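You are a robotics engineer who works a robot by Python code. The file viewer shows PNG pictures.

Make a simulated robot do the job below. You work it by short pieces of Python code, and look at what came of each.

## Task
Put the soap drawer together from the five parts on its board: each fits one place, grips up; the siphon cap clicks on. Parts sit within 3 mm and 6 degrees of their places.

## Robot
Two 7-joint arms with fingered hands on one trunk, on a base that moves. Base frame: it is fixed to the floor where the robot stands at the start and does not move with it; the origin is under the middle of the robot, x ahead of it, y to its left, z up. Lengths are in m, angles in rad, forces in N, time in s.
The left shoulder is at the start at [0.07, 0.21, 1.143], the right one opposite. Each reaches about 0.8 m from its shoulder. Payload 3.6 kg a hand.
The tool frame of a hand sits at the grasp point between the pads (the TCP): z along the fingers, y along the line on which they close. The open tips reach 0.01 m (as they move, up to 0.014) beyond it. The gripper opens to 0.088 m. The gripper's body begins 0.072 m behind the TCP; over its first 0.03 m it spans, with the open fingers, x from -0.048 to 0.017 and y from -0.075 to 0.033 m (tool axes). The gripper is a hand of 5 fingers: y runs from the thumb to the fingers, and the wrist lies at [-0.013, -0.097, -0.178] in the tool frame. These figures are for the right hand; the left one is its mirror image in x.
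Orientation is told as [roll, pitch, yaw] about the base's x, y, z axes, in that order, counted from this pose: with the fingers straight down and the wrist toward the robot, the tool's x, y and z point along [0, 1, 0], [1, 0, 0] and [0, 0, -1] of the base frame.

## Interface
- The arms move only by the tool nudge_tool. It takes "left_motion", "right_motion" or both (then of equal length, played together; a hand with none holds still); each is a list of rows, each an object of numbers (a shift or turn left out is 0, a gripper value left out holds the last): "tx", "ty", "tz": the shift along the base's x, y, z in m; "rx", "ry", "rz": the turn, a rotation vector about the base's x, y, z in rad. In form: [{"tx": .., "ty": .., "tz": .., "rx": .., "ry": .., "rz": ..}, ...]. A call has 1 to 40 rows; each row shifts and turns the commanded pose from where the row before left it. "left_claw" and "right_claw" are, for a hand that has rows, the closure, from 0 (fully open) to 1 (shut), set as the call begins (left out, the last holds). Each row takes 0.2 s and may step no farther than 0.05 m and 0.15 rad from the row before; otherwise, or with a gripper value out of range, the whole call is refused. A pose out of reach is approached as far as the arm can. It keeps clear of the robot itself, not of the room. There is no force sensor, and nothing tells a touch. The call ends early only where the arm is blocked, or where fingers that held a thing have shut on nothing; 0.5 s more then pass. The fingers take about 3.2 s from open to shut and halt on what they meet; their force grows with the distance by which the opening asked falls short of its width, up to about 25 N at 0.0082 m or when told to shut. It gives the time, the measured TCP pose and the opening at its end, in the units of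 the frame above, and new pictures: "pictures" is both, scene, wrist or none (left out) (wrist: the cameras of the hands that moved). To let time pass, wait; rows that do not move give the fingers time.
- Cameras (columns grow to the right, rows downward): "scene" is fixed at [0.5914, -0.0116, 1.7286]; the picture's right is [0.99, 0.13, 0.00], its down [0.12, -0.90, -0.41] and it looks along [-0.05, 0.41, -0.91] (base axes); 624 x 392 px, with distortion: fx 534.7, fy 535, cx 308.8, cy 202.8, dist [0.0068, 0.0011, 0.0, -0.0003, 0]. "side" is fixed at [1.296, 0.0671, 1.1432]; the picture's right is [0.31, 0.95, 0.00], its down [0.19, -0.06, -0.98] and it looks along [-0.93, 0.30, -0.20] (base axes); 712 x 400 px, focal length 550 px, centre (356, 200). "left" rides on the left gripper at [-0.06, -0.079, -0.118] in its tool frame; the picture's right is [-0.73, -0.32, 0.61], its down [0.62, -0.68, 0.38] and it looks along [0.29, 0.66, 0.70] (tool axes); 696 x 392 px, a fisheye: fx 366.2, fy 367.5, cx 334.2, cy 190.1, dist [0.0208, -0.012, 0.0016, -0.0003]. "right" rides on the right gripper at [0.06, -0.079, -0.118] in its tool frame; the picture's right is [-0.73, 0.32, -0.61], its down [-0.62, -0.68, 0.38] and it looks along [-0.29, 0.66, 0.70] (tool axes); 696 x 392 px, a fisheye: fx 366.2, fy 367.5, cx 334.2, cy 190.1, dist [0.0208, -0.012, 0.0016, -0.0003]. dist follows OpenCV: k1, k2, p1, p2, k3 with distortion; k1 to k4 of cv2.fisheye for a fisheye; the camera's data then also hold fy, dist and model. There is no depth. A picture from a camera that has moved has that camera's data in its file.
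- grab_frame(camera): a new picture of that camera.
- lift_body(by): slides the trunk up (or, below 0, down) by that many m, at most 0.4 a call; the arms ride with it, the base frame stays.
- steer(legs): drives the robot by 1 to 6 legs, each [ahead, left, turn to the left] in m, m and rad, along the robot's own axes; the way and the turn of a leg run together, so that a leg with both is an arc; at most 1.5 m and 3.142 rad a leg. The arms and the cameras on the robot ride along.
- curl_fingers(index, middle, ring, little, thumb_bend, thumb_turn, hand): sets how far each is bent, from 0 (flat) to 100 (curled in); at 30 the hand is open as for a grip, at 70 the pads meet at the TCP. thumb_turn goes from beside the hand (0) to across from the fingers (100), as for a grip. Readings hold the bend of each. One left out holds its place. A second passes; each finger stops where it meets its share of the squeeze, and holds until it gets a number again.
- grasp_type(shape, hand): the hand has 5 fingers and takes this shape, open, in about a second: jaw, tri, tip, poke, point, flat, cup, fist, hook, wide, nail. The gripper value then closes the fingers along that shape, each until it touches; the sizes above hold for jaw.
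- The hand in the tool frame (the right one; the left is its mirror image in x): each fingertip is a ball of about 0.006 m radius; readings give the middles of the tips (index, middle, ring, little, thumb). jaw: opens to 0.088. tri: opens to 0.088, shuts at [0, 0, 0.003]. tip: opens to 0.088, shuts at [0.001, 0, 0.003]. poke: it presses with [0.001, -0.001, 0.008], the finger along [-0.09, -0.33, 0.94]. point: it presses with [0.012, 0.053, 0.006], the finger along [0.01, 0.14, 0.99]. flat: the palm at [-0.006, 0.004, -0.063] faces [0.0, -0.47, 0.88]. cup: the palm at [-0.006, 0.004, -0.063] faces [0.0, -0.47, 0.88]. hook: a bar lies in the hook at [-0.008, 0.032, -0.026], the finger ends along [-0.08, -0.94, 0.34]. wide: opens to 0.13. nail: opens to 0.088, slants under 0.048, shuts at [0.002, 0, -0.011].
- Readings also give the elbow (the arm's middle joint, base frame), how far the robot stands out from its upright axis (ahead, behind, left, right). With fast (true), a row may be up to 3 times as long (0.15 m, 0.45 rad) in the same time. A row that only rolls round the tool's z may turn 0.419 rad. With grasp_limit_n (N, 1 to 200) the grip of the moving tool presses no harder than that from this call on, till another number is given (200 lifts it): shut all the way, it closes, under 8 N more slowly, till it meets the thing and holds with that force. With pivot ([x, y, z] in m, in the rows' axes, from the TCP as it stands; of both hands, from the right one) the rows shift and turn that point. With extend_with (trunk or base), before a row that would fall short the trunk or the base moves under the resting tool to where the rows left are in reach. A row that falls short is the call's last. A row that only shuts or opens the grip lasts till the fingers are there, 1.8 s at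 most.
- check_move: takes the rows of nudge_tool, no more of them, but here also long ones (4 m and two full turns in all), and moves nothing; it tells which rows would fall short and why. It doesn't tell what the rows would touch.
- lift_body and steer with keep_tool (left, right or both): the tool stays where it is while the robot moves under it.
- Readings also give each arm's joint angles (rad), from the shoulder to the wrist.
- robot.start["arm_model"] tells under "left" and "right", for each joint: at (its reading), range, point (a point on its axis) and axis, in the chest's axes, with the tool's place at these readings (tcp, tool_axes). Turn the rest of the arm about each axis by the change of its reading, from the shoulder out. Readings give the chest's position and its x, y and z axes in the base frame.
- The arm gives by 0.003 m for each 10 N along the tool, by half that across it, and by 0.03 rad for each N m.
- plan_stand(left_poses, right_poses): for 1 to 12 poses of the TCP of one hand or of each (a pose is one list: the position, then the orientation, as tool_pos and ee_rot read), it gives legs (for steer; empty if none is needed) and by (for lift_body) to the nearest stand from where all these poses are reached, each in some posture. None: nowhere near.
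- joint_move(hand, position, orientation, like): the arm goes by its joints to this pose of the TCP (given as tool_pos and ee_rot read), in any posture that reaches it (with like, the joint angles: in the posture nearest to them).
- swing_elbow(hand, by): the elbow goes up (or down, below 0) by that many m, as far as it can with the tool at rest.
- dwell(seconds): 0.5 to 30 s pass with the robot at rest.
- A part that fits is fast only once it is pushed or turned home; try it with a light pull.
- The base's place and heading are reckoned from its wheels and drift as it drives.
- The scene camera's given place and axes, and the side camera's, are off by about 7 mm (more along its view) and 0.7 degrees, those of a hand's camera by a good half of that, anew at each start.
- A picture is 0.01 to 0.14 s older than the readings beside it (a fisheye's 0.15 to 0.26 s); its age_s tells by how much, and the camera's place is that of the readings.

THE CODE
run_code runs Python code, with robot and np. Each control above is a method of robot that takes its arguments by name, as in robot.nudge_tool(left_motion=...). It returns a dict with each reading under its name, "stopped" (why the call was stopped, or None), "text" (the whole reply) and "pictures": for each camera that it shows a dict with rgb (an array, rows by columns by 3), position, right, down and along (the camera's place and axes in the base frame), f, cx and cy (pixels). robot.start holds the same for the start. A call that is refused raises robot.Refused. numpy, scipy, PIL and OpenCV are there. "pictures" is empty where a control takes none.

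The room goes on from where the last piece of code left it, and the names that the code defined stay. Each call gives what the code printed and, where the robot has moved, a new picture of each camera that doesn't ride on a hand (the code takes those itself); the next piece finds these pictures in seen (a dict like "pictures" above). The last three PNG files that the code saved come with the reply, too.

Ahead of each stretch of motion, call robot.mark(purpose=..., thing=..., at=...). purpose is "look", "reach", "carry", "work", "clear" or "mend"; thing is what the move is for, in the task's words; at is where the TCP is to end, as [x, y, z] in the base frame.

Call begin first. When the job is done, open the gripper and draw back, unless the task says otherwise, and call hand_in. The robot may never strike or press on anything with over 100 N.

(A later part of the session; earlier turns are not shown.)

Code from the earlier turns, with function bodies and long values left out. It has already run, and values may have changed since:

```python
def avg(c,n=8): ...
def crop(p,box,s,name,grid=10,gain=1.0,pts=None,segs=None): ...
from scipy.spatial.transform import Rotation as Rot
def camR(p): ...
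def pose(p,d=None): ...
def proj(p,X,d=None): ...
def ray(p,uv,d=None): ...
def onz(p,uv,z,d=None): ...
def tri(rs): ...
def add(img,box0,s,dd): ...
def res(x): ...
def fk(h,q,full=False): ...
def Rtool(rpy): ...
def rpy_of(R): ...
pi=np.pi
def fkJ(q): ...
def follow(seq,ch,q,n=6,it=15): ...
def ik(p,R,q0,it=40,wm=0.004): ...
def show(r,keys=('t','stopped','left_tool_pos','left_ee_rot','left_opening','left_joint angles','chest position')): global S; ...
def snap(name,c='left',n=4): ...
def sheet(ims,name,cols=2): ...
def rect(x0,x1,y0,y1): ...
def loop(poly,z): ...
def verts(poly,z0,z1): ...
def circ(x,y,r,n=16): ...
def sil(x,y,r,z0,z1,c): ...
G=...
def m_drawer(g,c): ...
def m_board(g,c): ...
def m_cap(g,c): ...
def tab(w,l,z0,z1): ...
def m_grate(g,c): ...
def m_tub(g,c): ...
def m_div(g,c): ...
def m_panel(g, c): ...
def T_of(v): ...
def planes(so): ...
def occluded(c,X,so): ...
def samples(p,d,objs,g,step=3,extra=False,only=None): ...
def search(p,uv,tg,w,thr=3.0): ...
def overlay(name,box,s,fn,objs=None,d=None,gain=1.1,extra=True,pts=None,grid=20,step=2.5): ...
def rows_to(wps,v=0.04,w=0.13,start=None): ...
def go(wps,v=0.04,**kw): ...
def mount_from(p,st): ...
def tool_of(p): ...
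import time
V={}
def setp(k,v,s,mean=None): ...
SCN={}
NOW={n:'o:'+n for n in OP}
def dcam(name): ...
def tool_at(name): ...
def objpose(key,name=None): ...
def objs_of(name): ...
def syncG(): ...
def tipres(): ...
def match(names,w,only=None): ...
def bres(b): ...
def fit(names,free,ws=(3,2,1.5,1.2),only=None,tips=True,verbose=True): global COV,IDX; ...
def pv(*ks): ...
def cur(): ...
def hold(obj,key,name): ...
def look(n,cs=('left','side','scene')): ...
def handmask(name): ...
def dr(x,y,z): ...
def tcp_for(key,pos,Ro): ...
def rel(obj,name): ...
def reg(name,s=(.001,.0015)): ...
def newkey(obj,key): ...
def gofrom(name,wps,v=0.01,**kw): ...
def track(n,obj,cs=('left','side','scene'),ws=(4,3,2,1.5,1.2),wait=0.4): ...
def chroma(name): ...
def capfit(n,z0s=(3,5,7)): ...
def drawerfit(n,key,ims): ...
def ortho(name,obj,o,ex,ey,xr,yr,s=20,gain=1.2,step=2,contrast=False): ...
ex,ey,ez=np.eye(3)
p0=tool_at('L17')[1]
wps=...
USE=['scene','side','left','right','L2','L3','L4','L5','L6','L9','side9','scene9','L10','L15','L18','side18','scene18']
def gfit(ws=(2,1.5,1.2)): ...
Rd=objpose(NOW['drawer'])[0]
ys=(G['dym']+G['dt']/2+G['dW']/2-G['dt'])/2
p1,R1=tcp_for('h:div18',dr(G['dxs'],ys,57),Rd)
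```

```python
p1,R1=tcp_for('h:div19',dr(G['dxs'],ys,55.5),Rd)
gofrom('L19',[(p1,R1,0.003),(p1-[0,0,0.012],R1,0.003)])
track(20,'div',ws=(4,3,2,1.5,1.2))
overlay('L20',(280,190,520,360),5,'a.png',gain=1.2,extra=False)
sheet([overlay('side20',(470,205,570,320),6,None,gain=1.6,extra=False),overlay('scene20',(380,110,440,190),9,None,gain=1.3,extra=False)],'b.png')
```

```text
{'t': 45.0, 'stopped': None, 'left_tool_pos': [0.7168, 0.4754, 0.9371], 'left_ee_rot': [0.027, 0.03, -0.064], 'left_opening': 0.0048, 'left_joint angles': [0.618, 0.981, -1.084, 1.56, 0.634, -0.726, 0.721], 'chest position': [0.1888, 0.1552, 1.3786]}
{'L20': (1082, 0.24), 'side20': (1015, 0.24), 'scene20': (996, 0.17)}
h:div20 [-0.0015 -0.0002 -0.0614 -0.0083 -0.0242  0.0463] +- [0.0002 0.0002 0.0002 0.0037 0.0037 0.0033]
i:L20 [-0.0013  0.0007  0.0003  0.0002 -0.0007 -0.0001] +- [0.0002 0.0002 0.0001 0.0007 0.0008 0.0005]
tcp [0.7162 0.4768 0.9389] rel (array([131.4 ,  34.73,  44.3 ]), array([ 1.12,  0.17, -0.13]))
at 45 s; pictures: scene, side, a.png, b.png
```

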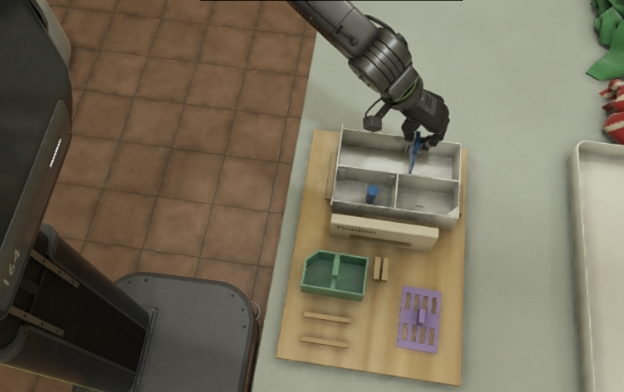

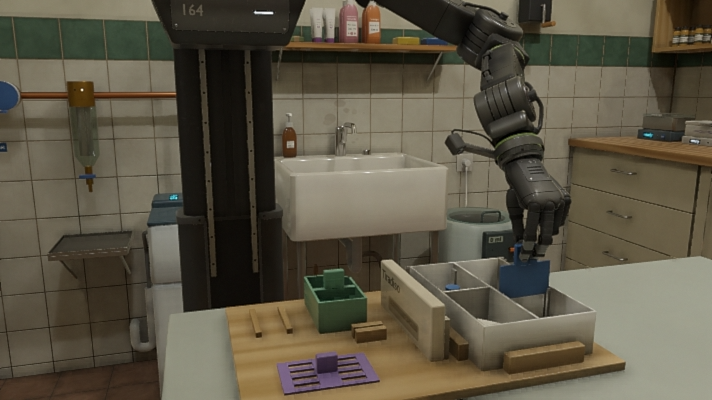

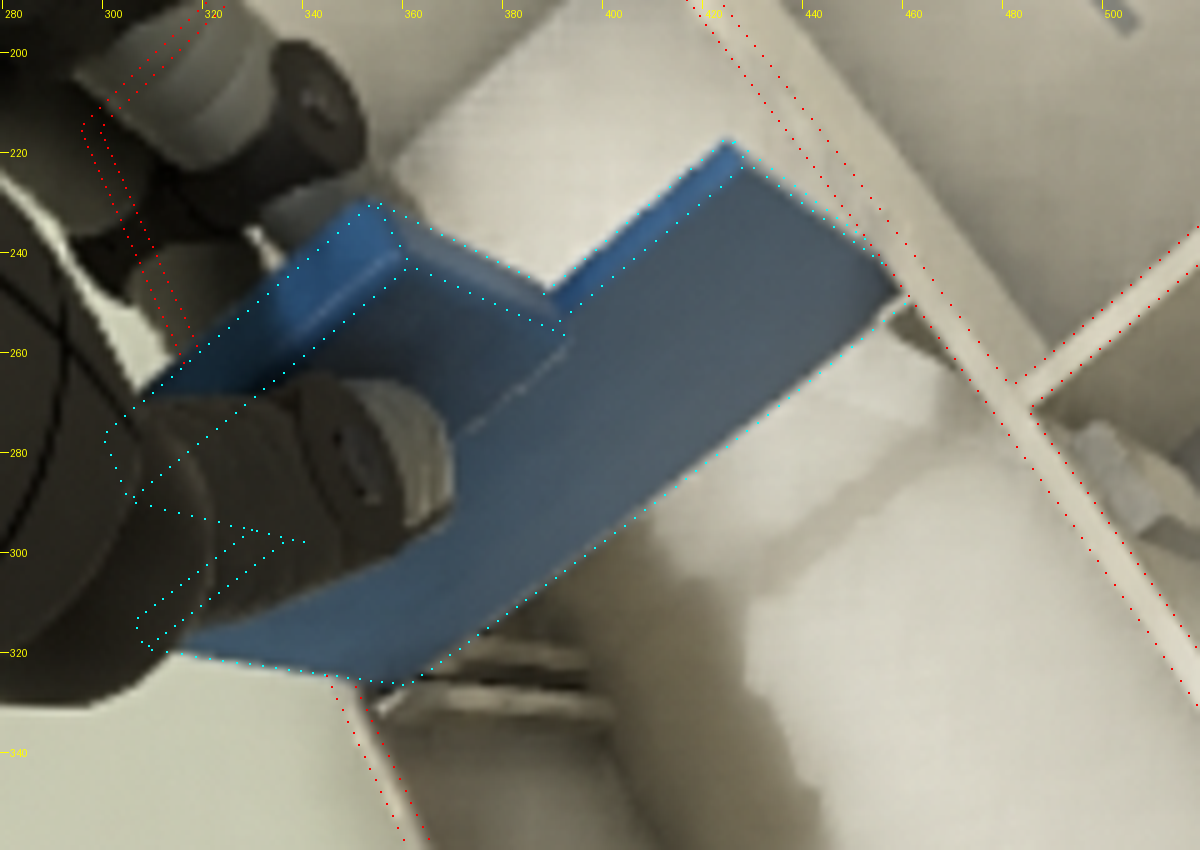

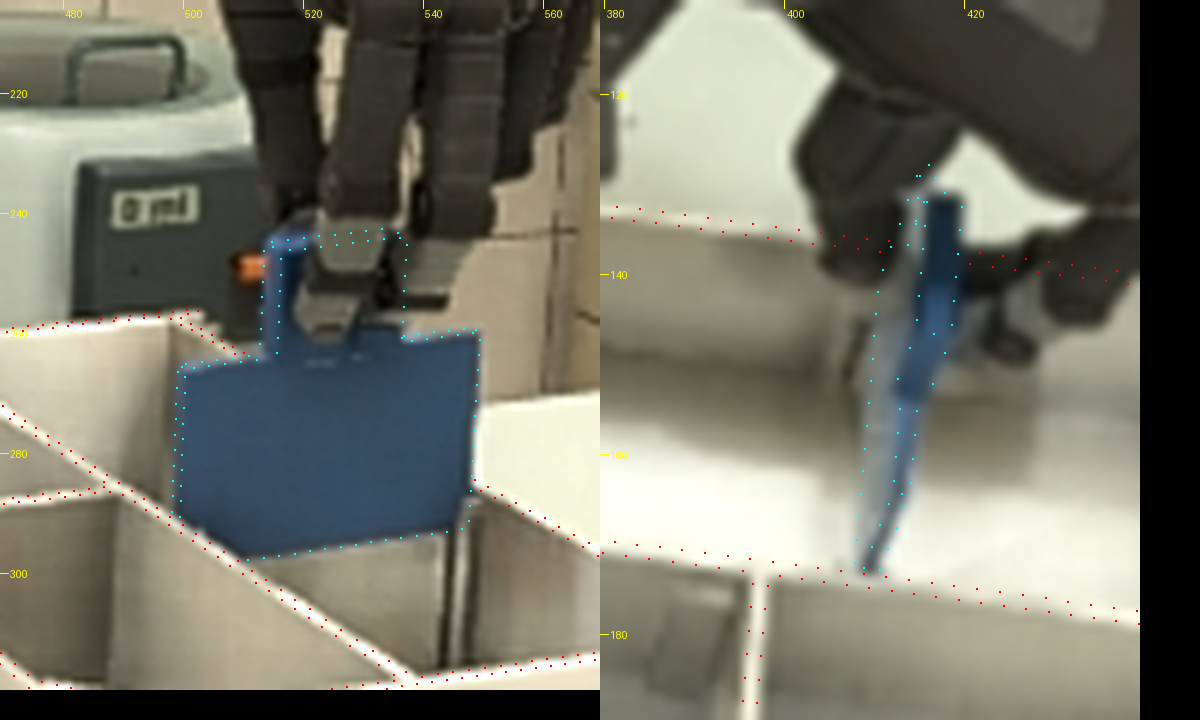

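```python
p1,R1=tcp_for('h:div20',dr(G['dxs']+0.2,ys,36),Rd)
gofrom('L20',[(p1,R1,0.005),(p1-[0,0,0.028],R1,0.007),(p1-[0,0,0.0345],R1,0.0035)])
track(21,'div',ws=(4,3,2,1.5,1.2))
overlay('L21',(280,190,520,360),5,'a.png',gain=1.2,extra=False)
sheet([overlay('side21',(470,225,570,340),6,None,gain=1.6,extra=False),overlay('scene21',(380,110,440,190),9,None,gain=1.3,extra=False)],'b.png')
```

```text
{'t': 47.1, 'stopped': None, 'left_tool_pos': [0.7157, 0.4778, 0.8971], 'left_ee_rot': [0.009, 0.026, -0.065], 'left_opening': 0.0049, 'left_joint angles': [0.572, 0.915, -1.091, 1.428, 0.611, -0.616, 0.703], 'chest position': [0.1884, 0.1549, 1.3787]}
{'L21': (958, 0.24), 'side21': (979, 0.24), 'scene21': (971, 0.17)}
h:div21 [-0.0004  0.0019 -0.0627  0.026  -0.0274  0.0676] +- [0.0002 0.0005 0.0003 0.0079 0.0044 0.0063]
i:L21 [-0.0013  0.0005 -0.0007 -0.0004 -0.0015 -0.0004] +- [0.0001 0.0001 0.0001 0.0006 0.0007 0.0005]
tcp [0.7143 0.4778 0.8987] rel (array([130.84,  36.69,   2.77]), array([ 2.12, -0.13,  1.08]))
at 47 s; pictures: scene, side, a.png, b.png
```

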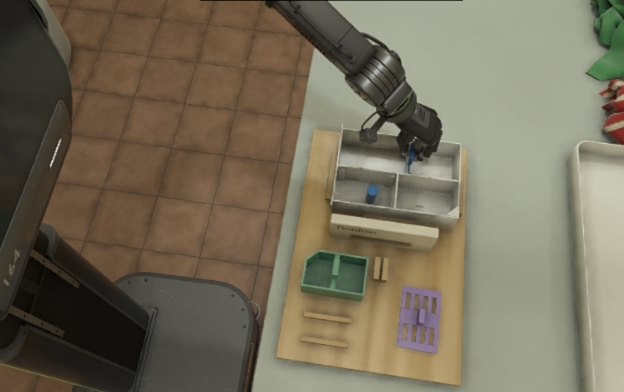

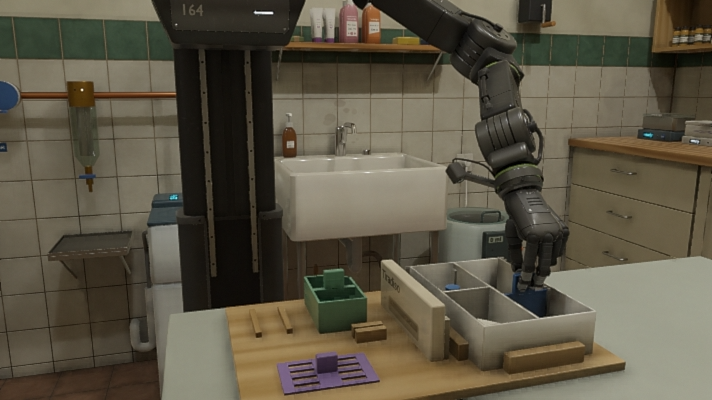

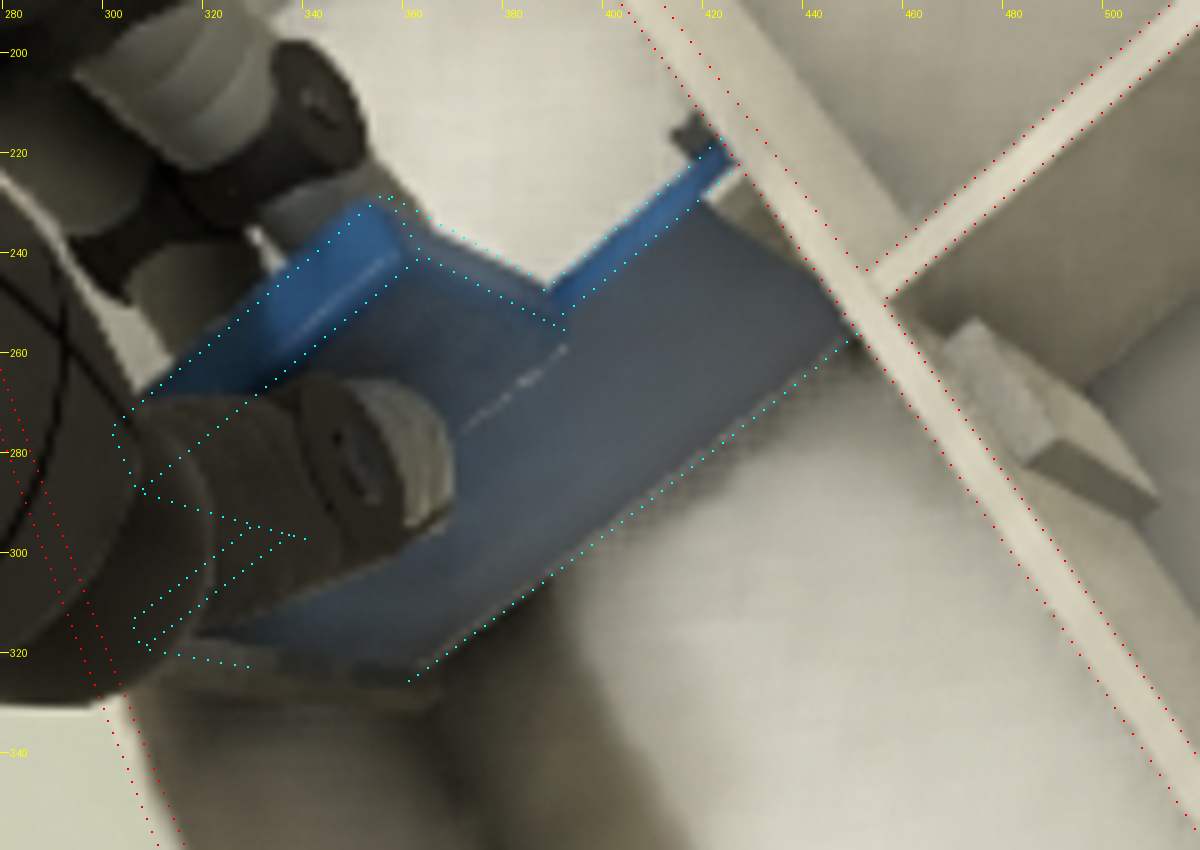

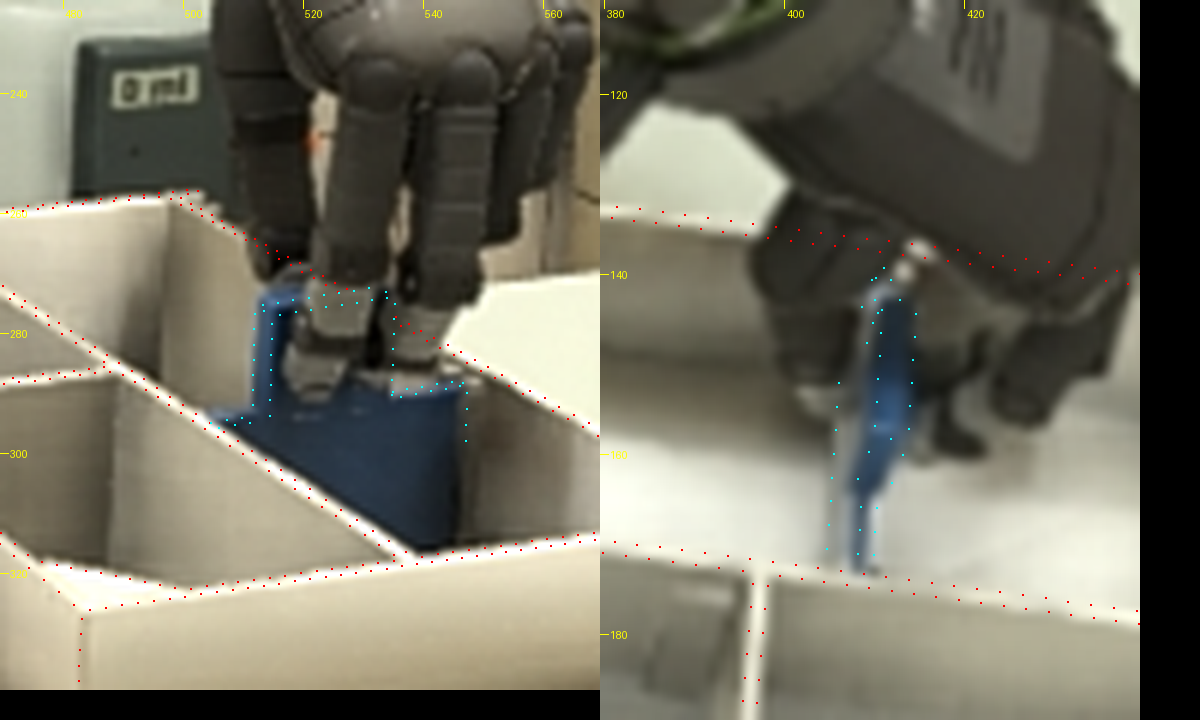

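```python
robot.mark(purpose='clear',thing='divider',at=[0.714,0.478,0.935])
r=robot.nudge_tool(left_motion=[dict(tz=-0.0005),dict(tx=-0.001),dict(tx=-0.001)],left_claw=0.70); show(r)
setp('w:divS',np.r_[dr(G['dxs'],ys,3),0,0,V[NOW['drawer']][2]],np.array([.002,.002,.003,.03,.03,.03])); NOW['div']='w:divS'
gr=V['o:grate']; print(gr)
robot.mark(purpose='reach',thing='grate',at=[gr[0],gr[1],0.8495])
p0,_=cur()
go([(p0+[0,0,0.028],None,0.014),([0.718,0.45,0.945],[0,0,gr[2]],0.035),([0.738,0.29,0.94],None,0.04),([0.748,0.215,0.90],None,0.035),([gr[0],gr[1],0.876],None,0.015)])
time.sleep(0.4); nm=look(22)
fit(nm,lambda k:k in('i:L22','w:divS'),ws=(4,3,2,1.5),tips=False); pv('i:L22'); print(tool_at('L22')[1],rpy_of(tool_at('L22')[0]),rel('div','L22'))
overlay('L22',(200,60,696,392),2.8,'a.png',gain=1.2)
overlay('side22',(400,240,610,380),5,'b.png',extra=False)
```

```text
{'t': 49.3, 'stopped': None, 'left_tool_pos': [0.7141, 0.4781, 0.8945], 'left_ee_rot': [0.009, 0.029, -0.067], 'left_opening': 0.0264, 'left_joint angles': [0.565, 0.916, -1.089, 1.431, 0.604, -0.614, 0.707], 'chest position': [0.1887, 0.1551, 1.3786]}
[ 0.7502  0.1998 -0.0447]
{'t': 53.0, 'stopped': None, 'left_tool_pos': [0.7482, 0.1984, 0.8761], 'left_ee_rot': [0.002, 0.002, -0.045], 'left_opening': 0.0263, 'left_joint angles': [0.663, 0.237, -1.162, 1.162, 0.15, -0.932, 1.051], 'chest position': [0.188, 0.1545, 1.3789]}
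{'L22': (518, 0.23), 'side22': (894, 0.23), 'scene22': (699, 0.21)}
i:L22 [-0.0006 -0.0004 -0.0002 -0.     -0.0004  0.0004] +- [0.0002 0.0002 0.0001 0.0011 0.0012 0.0008]
[0.7502 0.1988 0.8774] [ 0.0013  0.0024 -0.0461] (array([129.53,  35.59,   3.89]), array([ 0.46,  0.44, -1.51]))
at 53 s; pictures: scene, side, a.png, b.png
```

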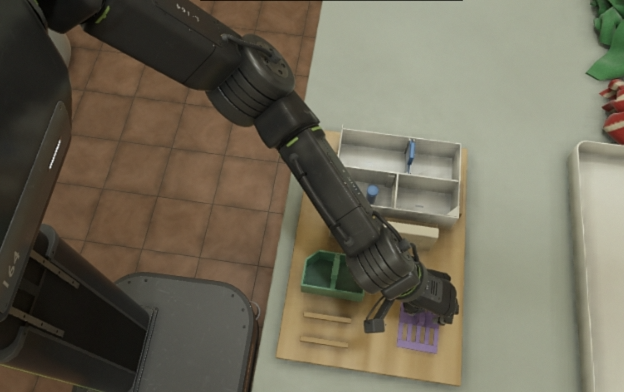

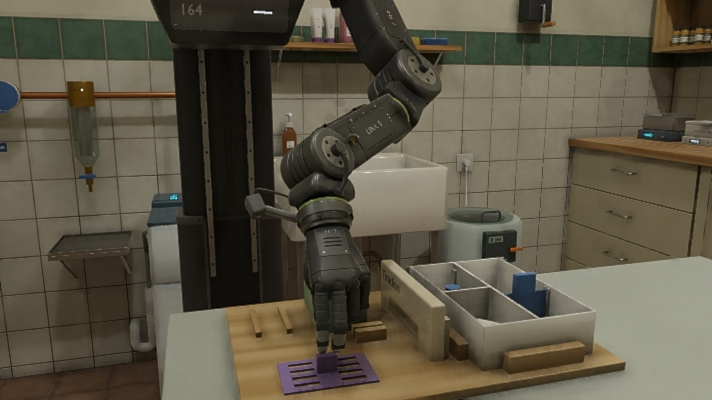

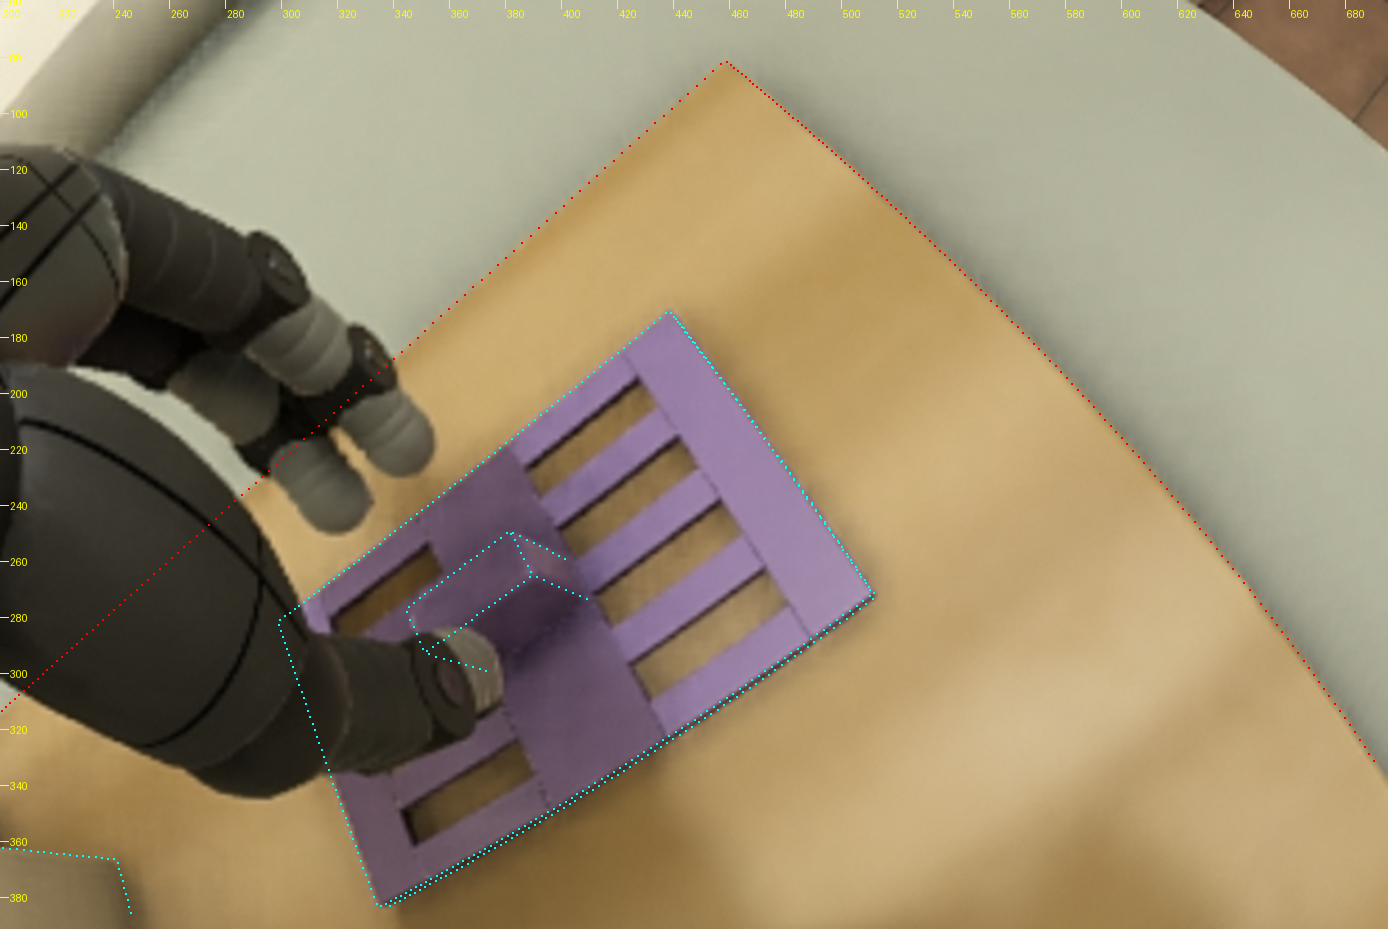

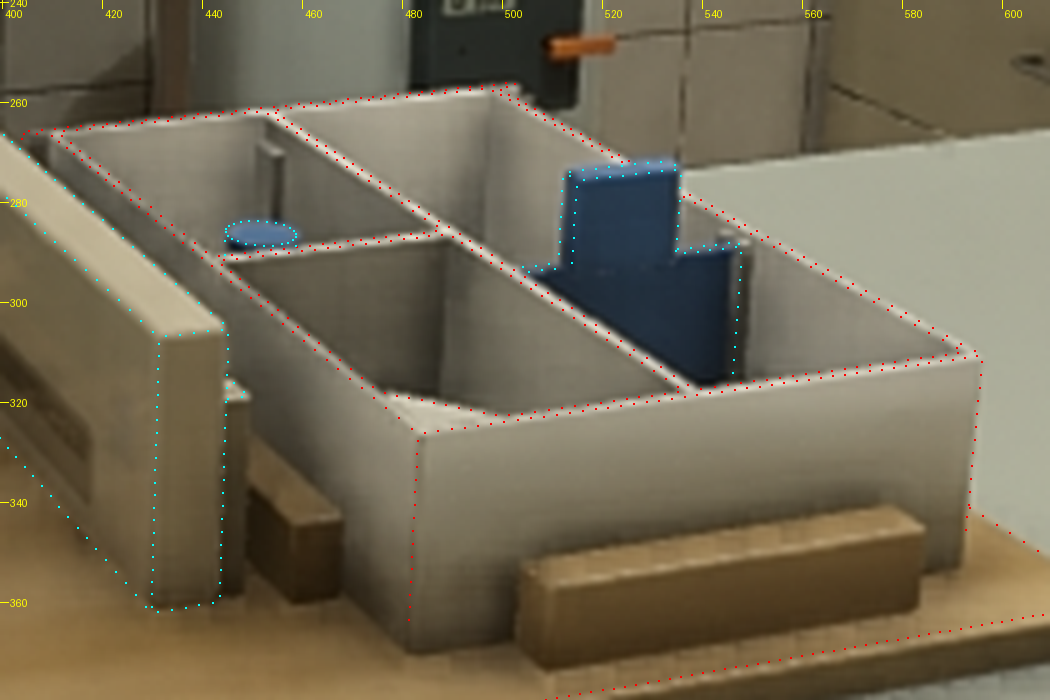

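```python
gofrom('L22',[([gr[0]-0.0005,gr[1],0.849],[0,0,gr[2]],0.01)])
r=robot.nudge_tool(left_motion=[{}],left_claw=1.0,grasp_limit_n=10); show(r); print(r['left_fingertips'])
nm=look(23); fit(['L23'],lambda k:k=='i:L23',ws=(4,3,2,1.5),tips=False,only=['board','tub','panel']); hold('grate','h:grate23','L23'); print(V['h:grate23'])
track(24,'grate',wait=0,ws=(6,4,3,2,1.5,1.2))
sheet([overlay('L24',(250,130,540,392),2.6,None,gain=1.3),overlay('side24',(265,310,390,400),6,None,gain=1.5)],'a.png')
sheet([ortho(n,'drawer',(0,0,48),ex,ey,(-5,118),(-80,3),s=5,step=10) for n in ('L3','L18','L21','L9')],'b.png')
```

```text
{'t': 54.2, 'stopped': None, 'left_tool_pos': [0.7484, 0.199, 0.8453], 'left_ee_rot': [0.002, 0.002, -0.045], 'left_opening': 0.0263, 'left_joint angles': [0.646, 0.185, -1.166, 1.021, 0.113, -0.829, 1.061], 'chest position': [0.188, 0.1543, 1.3789]}
{'t': 56.2, 'stopped': None, 'left_tool_pos': [0.7484, 0.1991, 0.8453], 'left_ee_rot': [0.001, 0.002, -0.045], 'left_opening': 0.0049, 'left_joint angles': [0.646, 0.185, -1.166, 1.021, 0.112, -0.829, 1.063], 'chest position': [0.188, 0.1544, 1.3789]}
[[-0.0081, 0.0085, 0.0037], [0.0075, 0.0054, 0.0026], [0.0203, -0.0062, -0.0506], [0.0293, -0.0082, -0.0562], [-0.0005, -0.0105, 0.0023]]
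{'L23': (171, 0.18)}
[ 0.0004 -0.0003 -0.0134 -0.0006 -0.0002  0.0009]
{'L24': (452, 0.17), 'side24': (828, 0.22), 'scene24': (725, 0.19)}
h:grate24 [-0.0018 -0.0004 -0.0134 -0.0082  0.0014  0.0773] +- [0.0001 0.0001 0.0001 0.003  0.0036 0.002 ]
i:L24 [ 0.0008  0.0003  0.0005  0.0003  0.     -0.0014] +- [0.0003 0.0002 0.0002 0.0012 0.0013 0.0009]
tcp [0.7498 0.2001 0.8466] rel (array([ 171.31, -243.27,    0.04]), array([-0.42,  0.08,  2.84]))
at 56 s; pictures: scene, side, a.png, b.png
```

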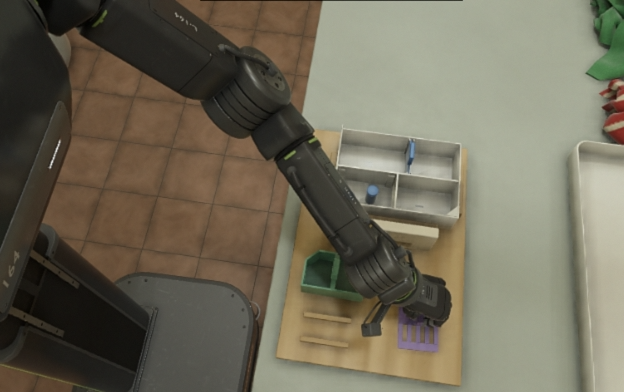

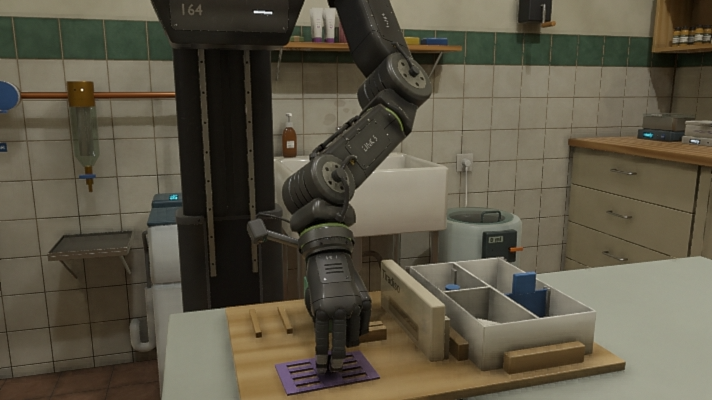

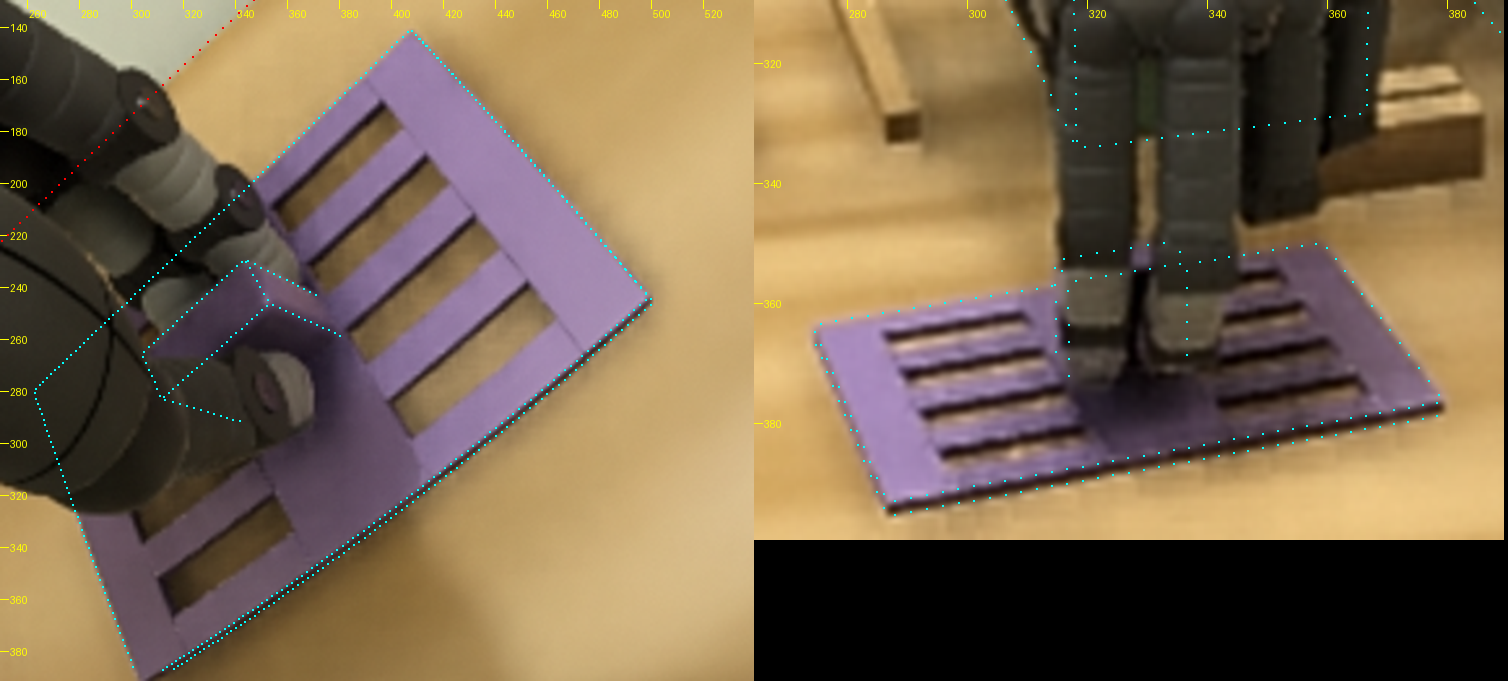

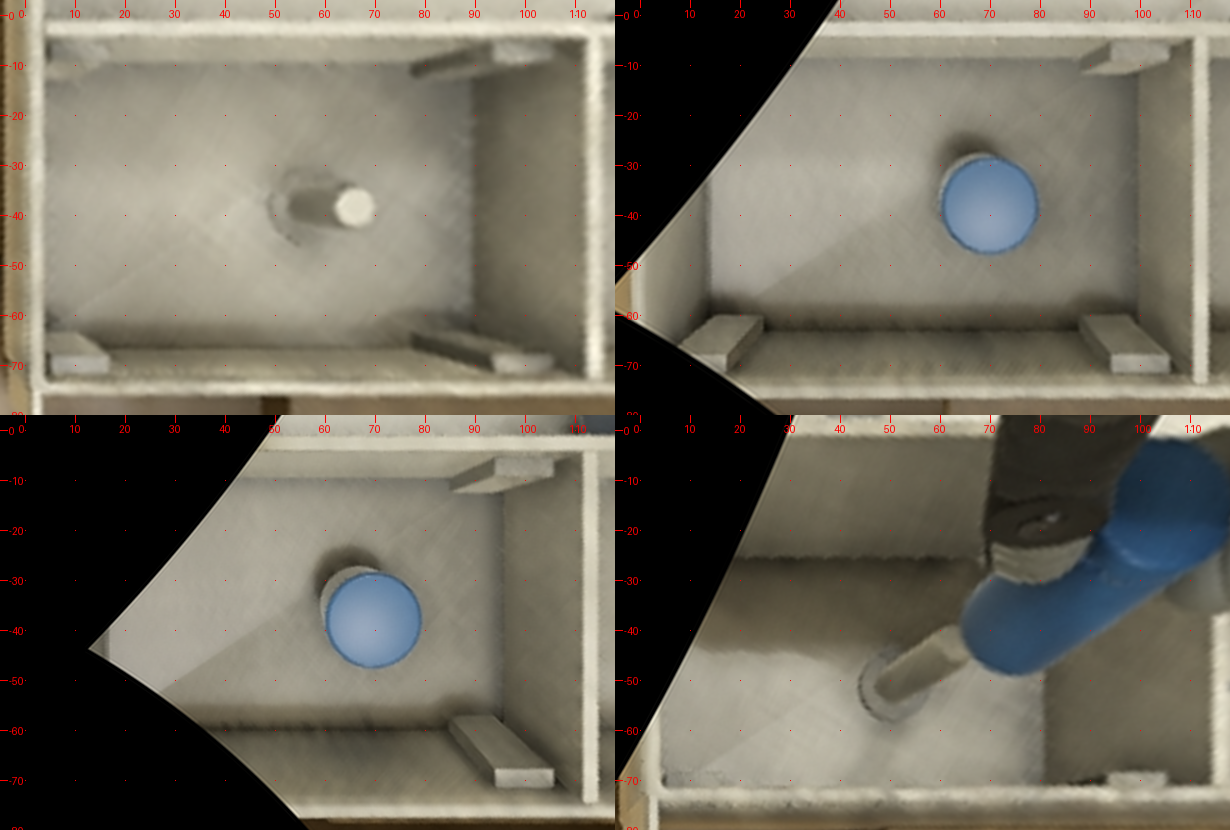

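```python
Rz=lambda a:Rot.from_euler('z',a).as_matrix()
gx=(G['dt']+G['dxc']-G['dt']/2)/2; gy=(-G['dW']/2+G['dt']+G['dym']-G['dt']/2)/2; print(gx,gy)
p1,R1=tcp_for('h:grate24',dr(gx,gy,66),Rd@Rz(-pi/2)); print(p1,rpy_of(R1))
p0=tool_at('L24')[1]
wps=[(p0+[0,0,0.015],None,0.008),(p0+[-0.008,0.012,0.065],[0,0,-0.25],0.03),([0.72,0.255,0.945],[0,0,-0.55],0.04),(p1+[0.012,-0.022,0.032],Rz(0.1)@R1,0.04),(p1+[0,0,0.014],R1,0.02),(p1,R1,0.01)]
print(robot.check_move(left_motion=rows_to(wps))['text'])
robot.mark(purpose='carry',thing='grate',at=(p1-[0,0,0.019]).tolist())
gofrom('L24',wps); print(S['left_fingertips'])
track(25,'grate',ws=(8,6,4,3,2,1.5,1.2))
overlay('L25',(200,60,696,392),2.8,'a.png',gain=1.2,extra=False)
sheet([overlay('side25',(390,205,510,310),6,None,gain=1.6,extra=False),overlay('scene25',(320,145,410,220),8,None,gain=1.3,extra=False)],'b.png')
```

```text
55.865714976601 -38.500072377996815
[0.6363 0.4048 0.9127] [ 0.0078 -0.0004 -1.6659]
every row is in reach
left fingertips at the last pose, as now bent (base frame): [[0.626, 0.398, 0.908], [0.641, 0.398, 0.908], [0.656, 0.409, 0.962], [0.665, 0.409, 0.967], [0.636, 0.416, 0.909]]
{'t': 60.6, 'stopped': None, 'left_tool_pos': [0.6358, 0.4045, 0.9129], 'left_ee_rot': [0.005, -0.004, -1.665], 'left_opening': 0.0033, 'left_joint angles': [0.803, 0.897, -1.337, 1.316, 1.941, -0.976, -1.607], 'chest position': [0.1889, 0.1554, 1.3773]}
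[[-0.0081, 0.0085, 0.0037], [0.005, 0.0057, 0.003], [0.0214, -0.0037, -0.0548], [0.0313, -0.0047, -0.0589], [-0.0012, -0.0116, 0.0024]]
{'L25': (1082, 0.29), 'side25': (897, 0.25), 'scene25': (889, 0.17)}
h:grate25 [-0.0021 -0.0012 -0.0143 -0.009  -0.0002  0.1113] +- [0.0001 0.0001 0.0002 0.0035 0.0045 0.0024]
i:L25 [ 0.0008 -0.0015 -0.0005  0.0014 -0.0016  0.0005] +- [0.0002 0.0001 0.0001 0.0006 0.0008 0.0004]
tcp [0.6356 0.4041 0.9141] rel (array([ 54.3 , -38.85,  66.48]), array([ -0.17,  -0.35, -88.05]))
at 61 s; pictures: scene, side, a.png, b.png
```

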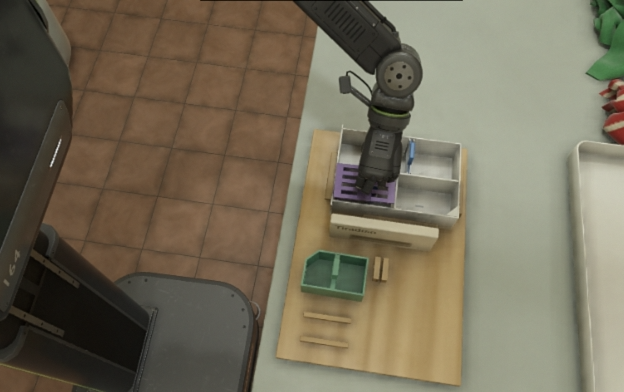

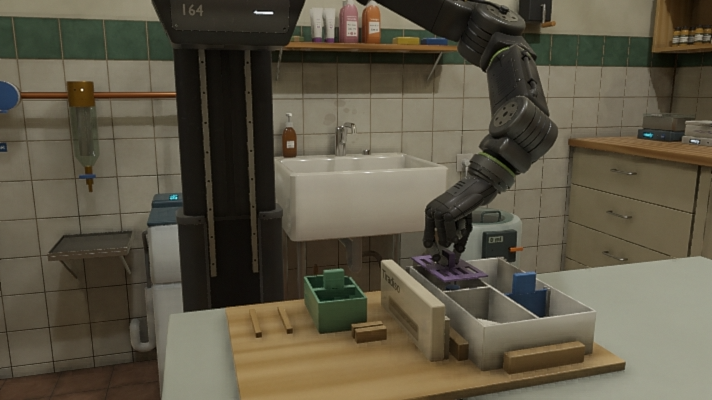

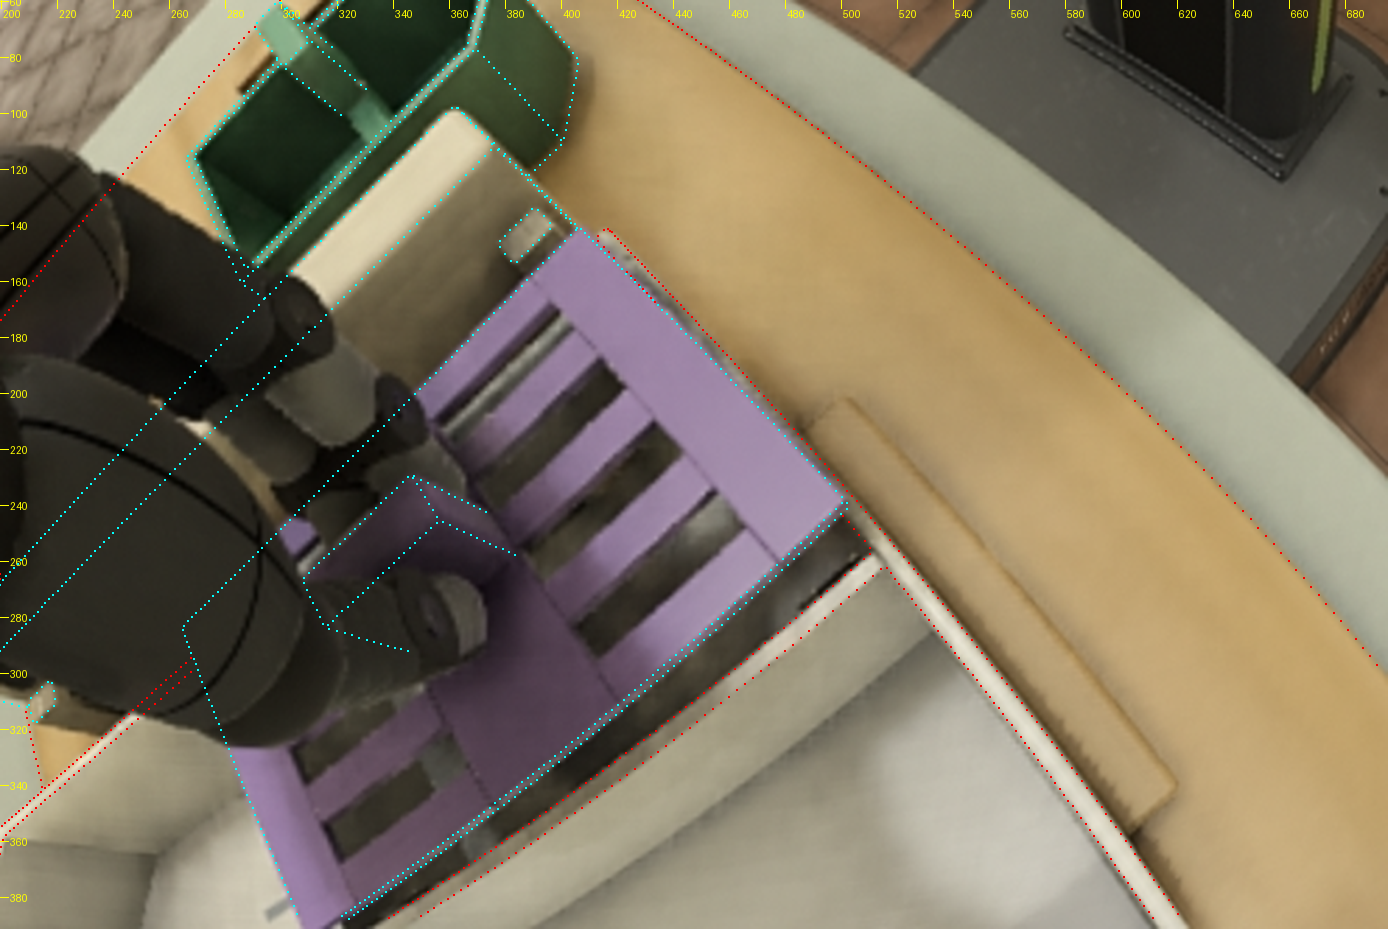

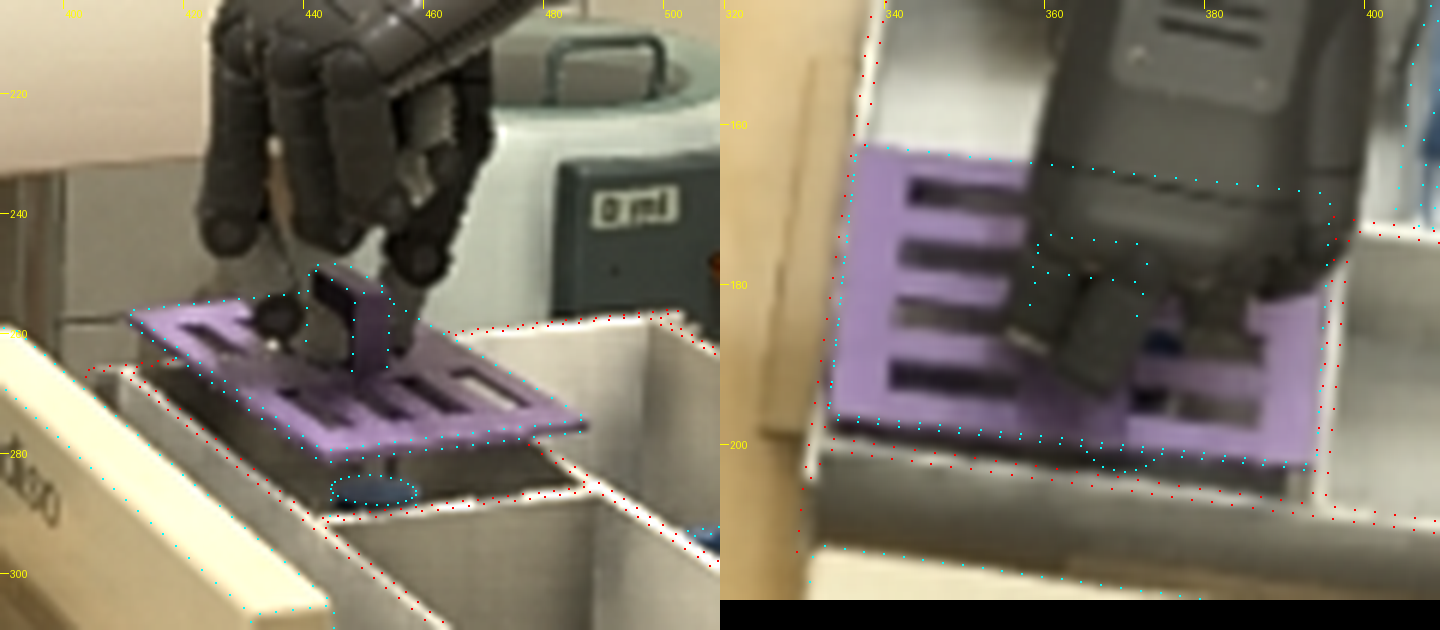

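```python
setp('o:drawer3',V['o:drawer2'],np.array([.003,.003,.02])); NOW['drawer']='o:drawer3'
for n in (22,23,24,25):
    for c in ('L','side','scene'): SCN[c+str(n)]['drawer']='o:drawer3'
USE+=['L19','L22','side22','scene22','L25','side25','scene25']
gfit(); pv('c:left','z0','o:drawer2','o:drawer3','h:grate25','i:L25'); print({k:round(float(v),1) for k,v in G.items()}); print(rel('grate','L25'),rel('div','L25'),rel('cap','L25'))
Rd=objpose(NOW['drawer'])[0]
gx=(G['dt']+G['dxc']-G['dt']/2)/2; gy=(-G['dW']/2+G['dt']+G['dym']-G['dt']/2)/2; print(gx,gy)
p1,R1=tcp_for('h:grate25',dr(gx,gy,58),Rd@Rz(-pi/2))
gofrom('L25',[(p1,R1,0.004)])
track(26,'grate',ws=(4,3,2,1.5,1.2))
overlay('L26',(200,60,696,392),2.8,'a.png',gain=1.2,extra=False)
sheet([overlay('side26',(390,205,510,310),6,None,gain=1.6,extra=False),overlay('scene26',(320,145,410,220),8,None,gain=1.3,extra=False)],'b.png')
```

```text
{'scene': (1057, 0.16), 'side': (1059, 0.22), 'left': (1095, 0.24), 'right': (699, 0.2), 'L2': (1083, 0.2), 'L3': (1629, 0.17), 'L4': (1150, 0.19), 'L5': (378, 0.28), 'L6': (347, 0.24), 'L9': (1334, 0.21), 'side9': (1007, 0.22), 'scene9': (935, 0.17), 'L10': (1269, 0.27), 'L15': (950, 0.17), 'L18': (1166, 0.24), 'side18': (1020, 0.23), 'scene18': (1013, 0.17), 'L19': (1120, 0.24), 'L22': (506, 0.2), 'side22': (879, 0.22), 'scene22': (693, 0.2), 'L25': (1080, 0.26), 'side25': (901, 0.24), 'scene25': (887, 0.17)}
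c:left [ 0.0002 -0.0003  0.0014 -0.0016  0.0002  0.0035] +- [0.0003 0.0004 0.0005 0.0013 0.001  0.0013]
z0 [0.833] +- [0.0005]
o:drawer2 [ 0.5817  0.4462 -0.0195] +- [0.0005 0.0005 0.0019]
o:drawer3 [ 0.5814  0.4462 -0.0186] +- [0.0005 0.0005 0.0019]
h:grate25 [-0.0019 -0.0014 -0.0141 -0.0093  0.0035  0.1105] +- [0.0004 0.0003 0.0004 0.0035 0.0045 0.0029]
i:L25 [ 0.0009 -0.0009 -0.0002  0.0013 -0.0019  0.0004] +- [0.0005 0.0005 0.0004 0.001  0.0011 0.0009]
{'dL': 220.2, 'dW': 149.9, 'dH': 54.5, 'dt': 2.8, 'dym': -3.4, 'dxc': 110.2, 'dfl': 7.3, 'dzf': 3.0, 'dpx': 70.1, 'dpy': -38.5, 'dpr': 3.8, 'dpz': 36.0, 'dxs': 130.6, 'dgap': 5.2, 'drw': 2.0, 'drd': 3.8, 'drz': 52.0, 'dlz': 48.0, 'dld': 4.0, 'dll': 10.0, 'dch': 20.1, 'bL': 298.6, 'bW': 438.2, 'cR': 9.7, 'cH': 37.6, 'gL': 104.1, 'gW': 65.8, 'gT': 2.7, 'gtw': 9.2, 'gtl': 23.0, 'gth': 23.3, 'tL': 104.3, 'tW': 65.7, 'tH': 43.7, 'tt': 3.0, 'tch': 19.9, 'ttw': 9.4, 'ttl': 27.0, 'tth': 67.3, 'vW': 73.1, 'vH': 45.8, 'vT': 3.1, 'vtw': 6.6, 'vtl': 30.8, 'vth': 70.3, 'pL': 179.6, 'pT': 17.3, 'pH': 68.5, 'pco': 87.0, 'pci': 76.4, 'pcd': 7.3, 'pch': 49.6}
(array([ 54.27, -38.88,  66.45]), array([ -0.19,  -0.2 , -88.04])) (array([129.52,  35.35,   4.3 ]), array([ 0.34,  0.71, -1.59])) (array([ 70.25, -38.28,   5.66]), array([ 0.03, -0.49,  1.07]))
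55.81398897870362 -38.493503169491255
{'t': 61.6, 'stopped': None, 'left_tool_pos': [0.636, 0.4042, 0.9032], 'left_ee_rot': [0.001, 0.003, -1.696], 'left_opening': 0.0033, 'left_joint angles': [0.801, 0.867, -1.339, 1.269, 1.936, -1.0, -1.649], 'chest position': [0.1889, 0.1554, 1.3773]}
{'L26': (1122, 0.35), 'side26': (876, 0.28), 'scene26': (885, 0.16)}
h:grate26 [-0.0019 -0.0012 -0.0143 -0.0184  0.0049  0.1059] +- [0.0001 0.0001 0.0002 0.0039 0.0046 0.0023]
i:L26 [ 0.0001 -0.001  -0.001  -0.0019 -0.0071 -0.0055] +- [0.0002 0.0001 0.0001 0.0006 0.0008 0.0004]
tcp [0.6362 0.4048 0.9058] rel (array([ 54.6 , -38.29,  58.45]), array([ -0.87,   0.16, -89.87]))
at 62 s; pictures: scene, side, a.png, b.png
```

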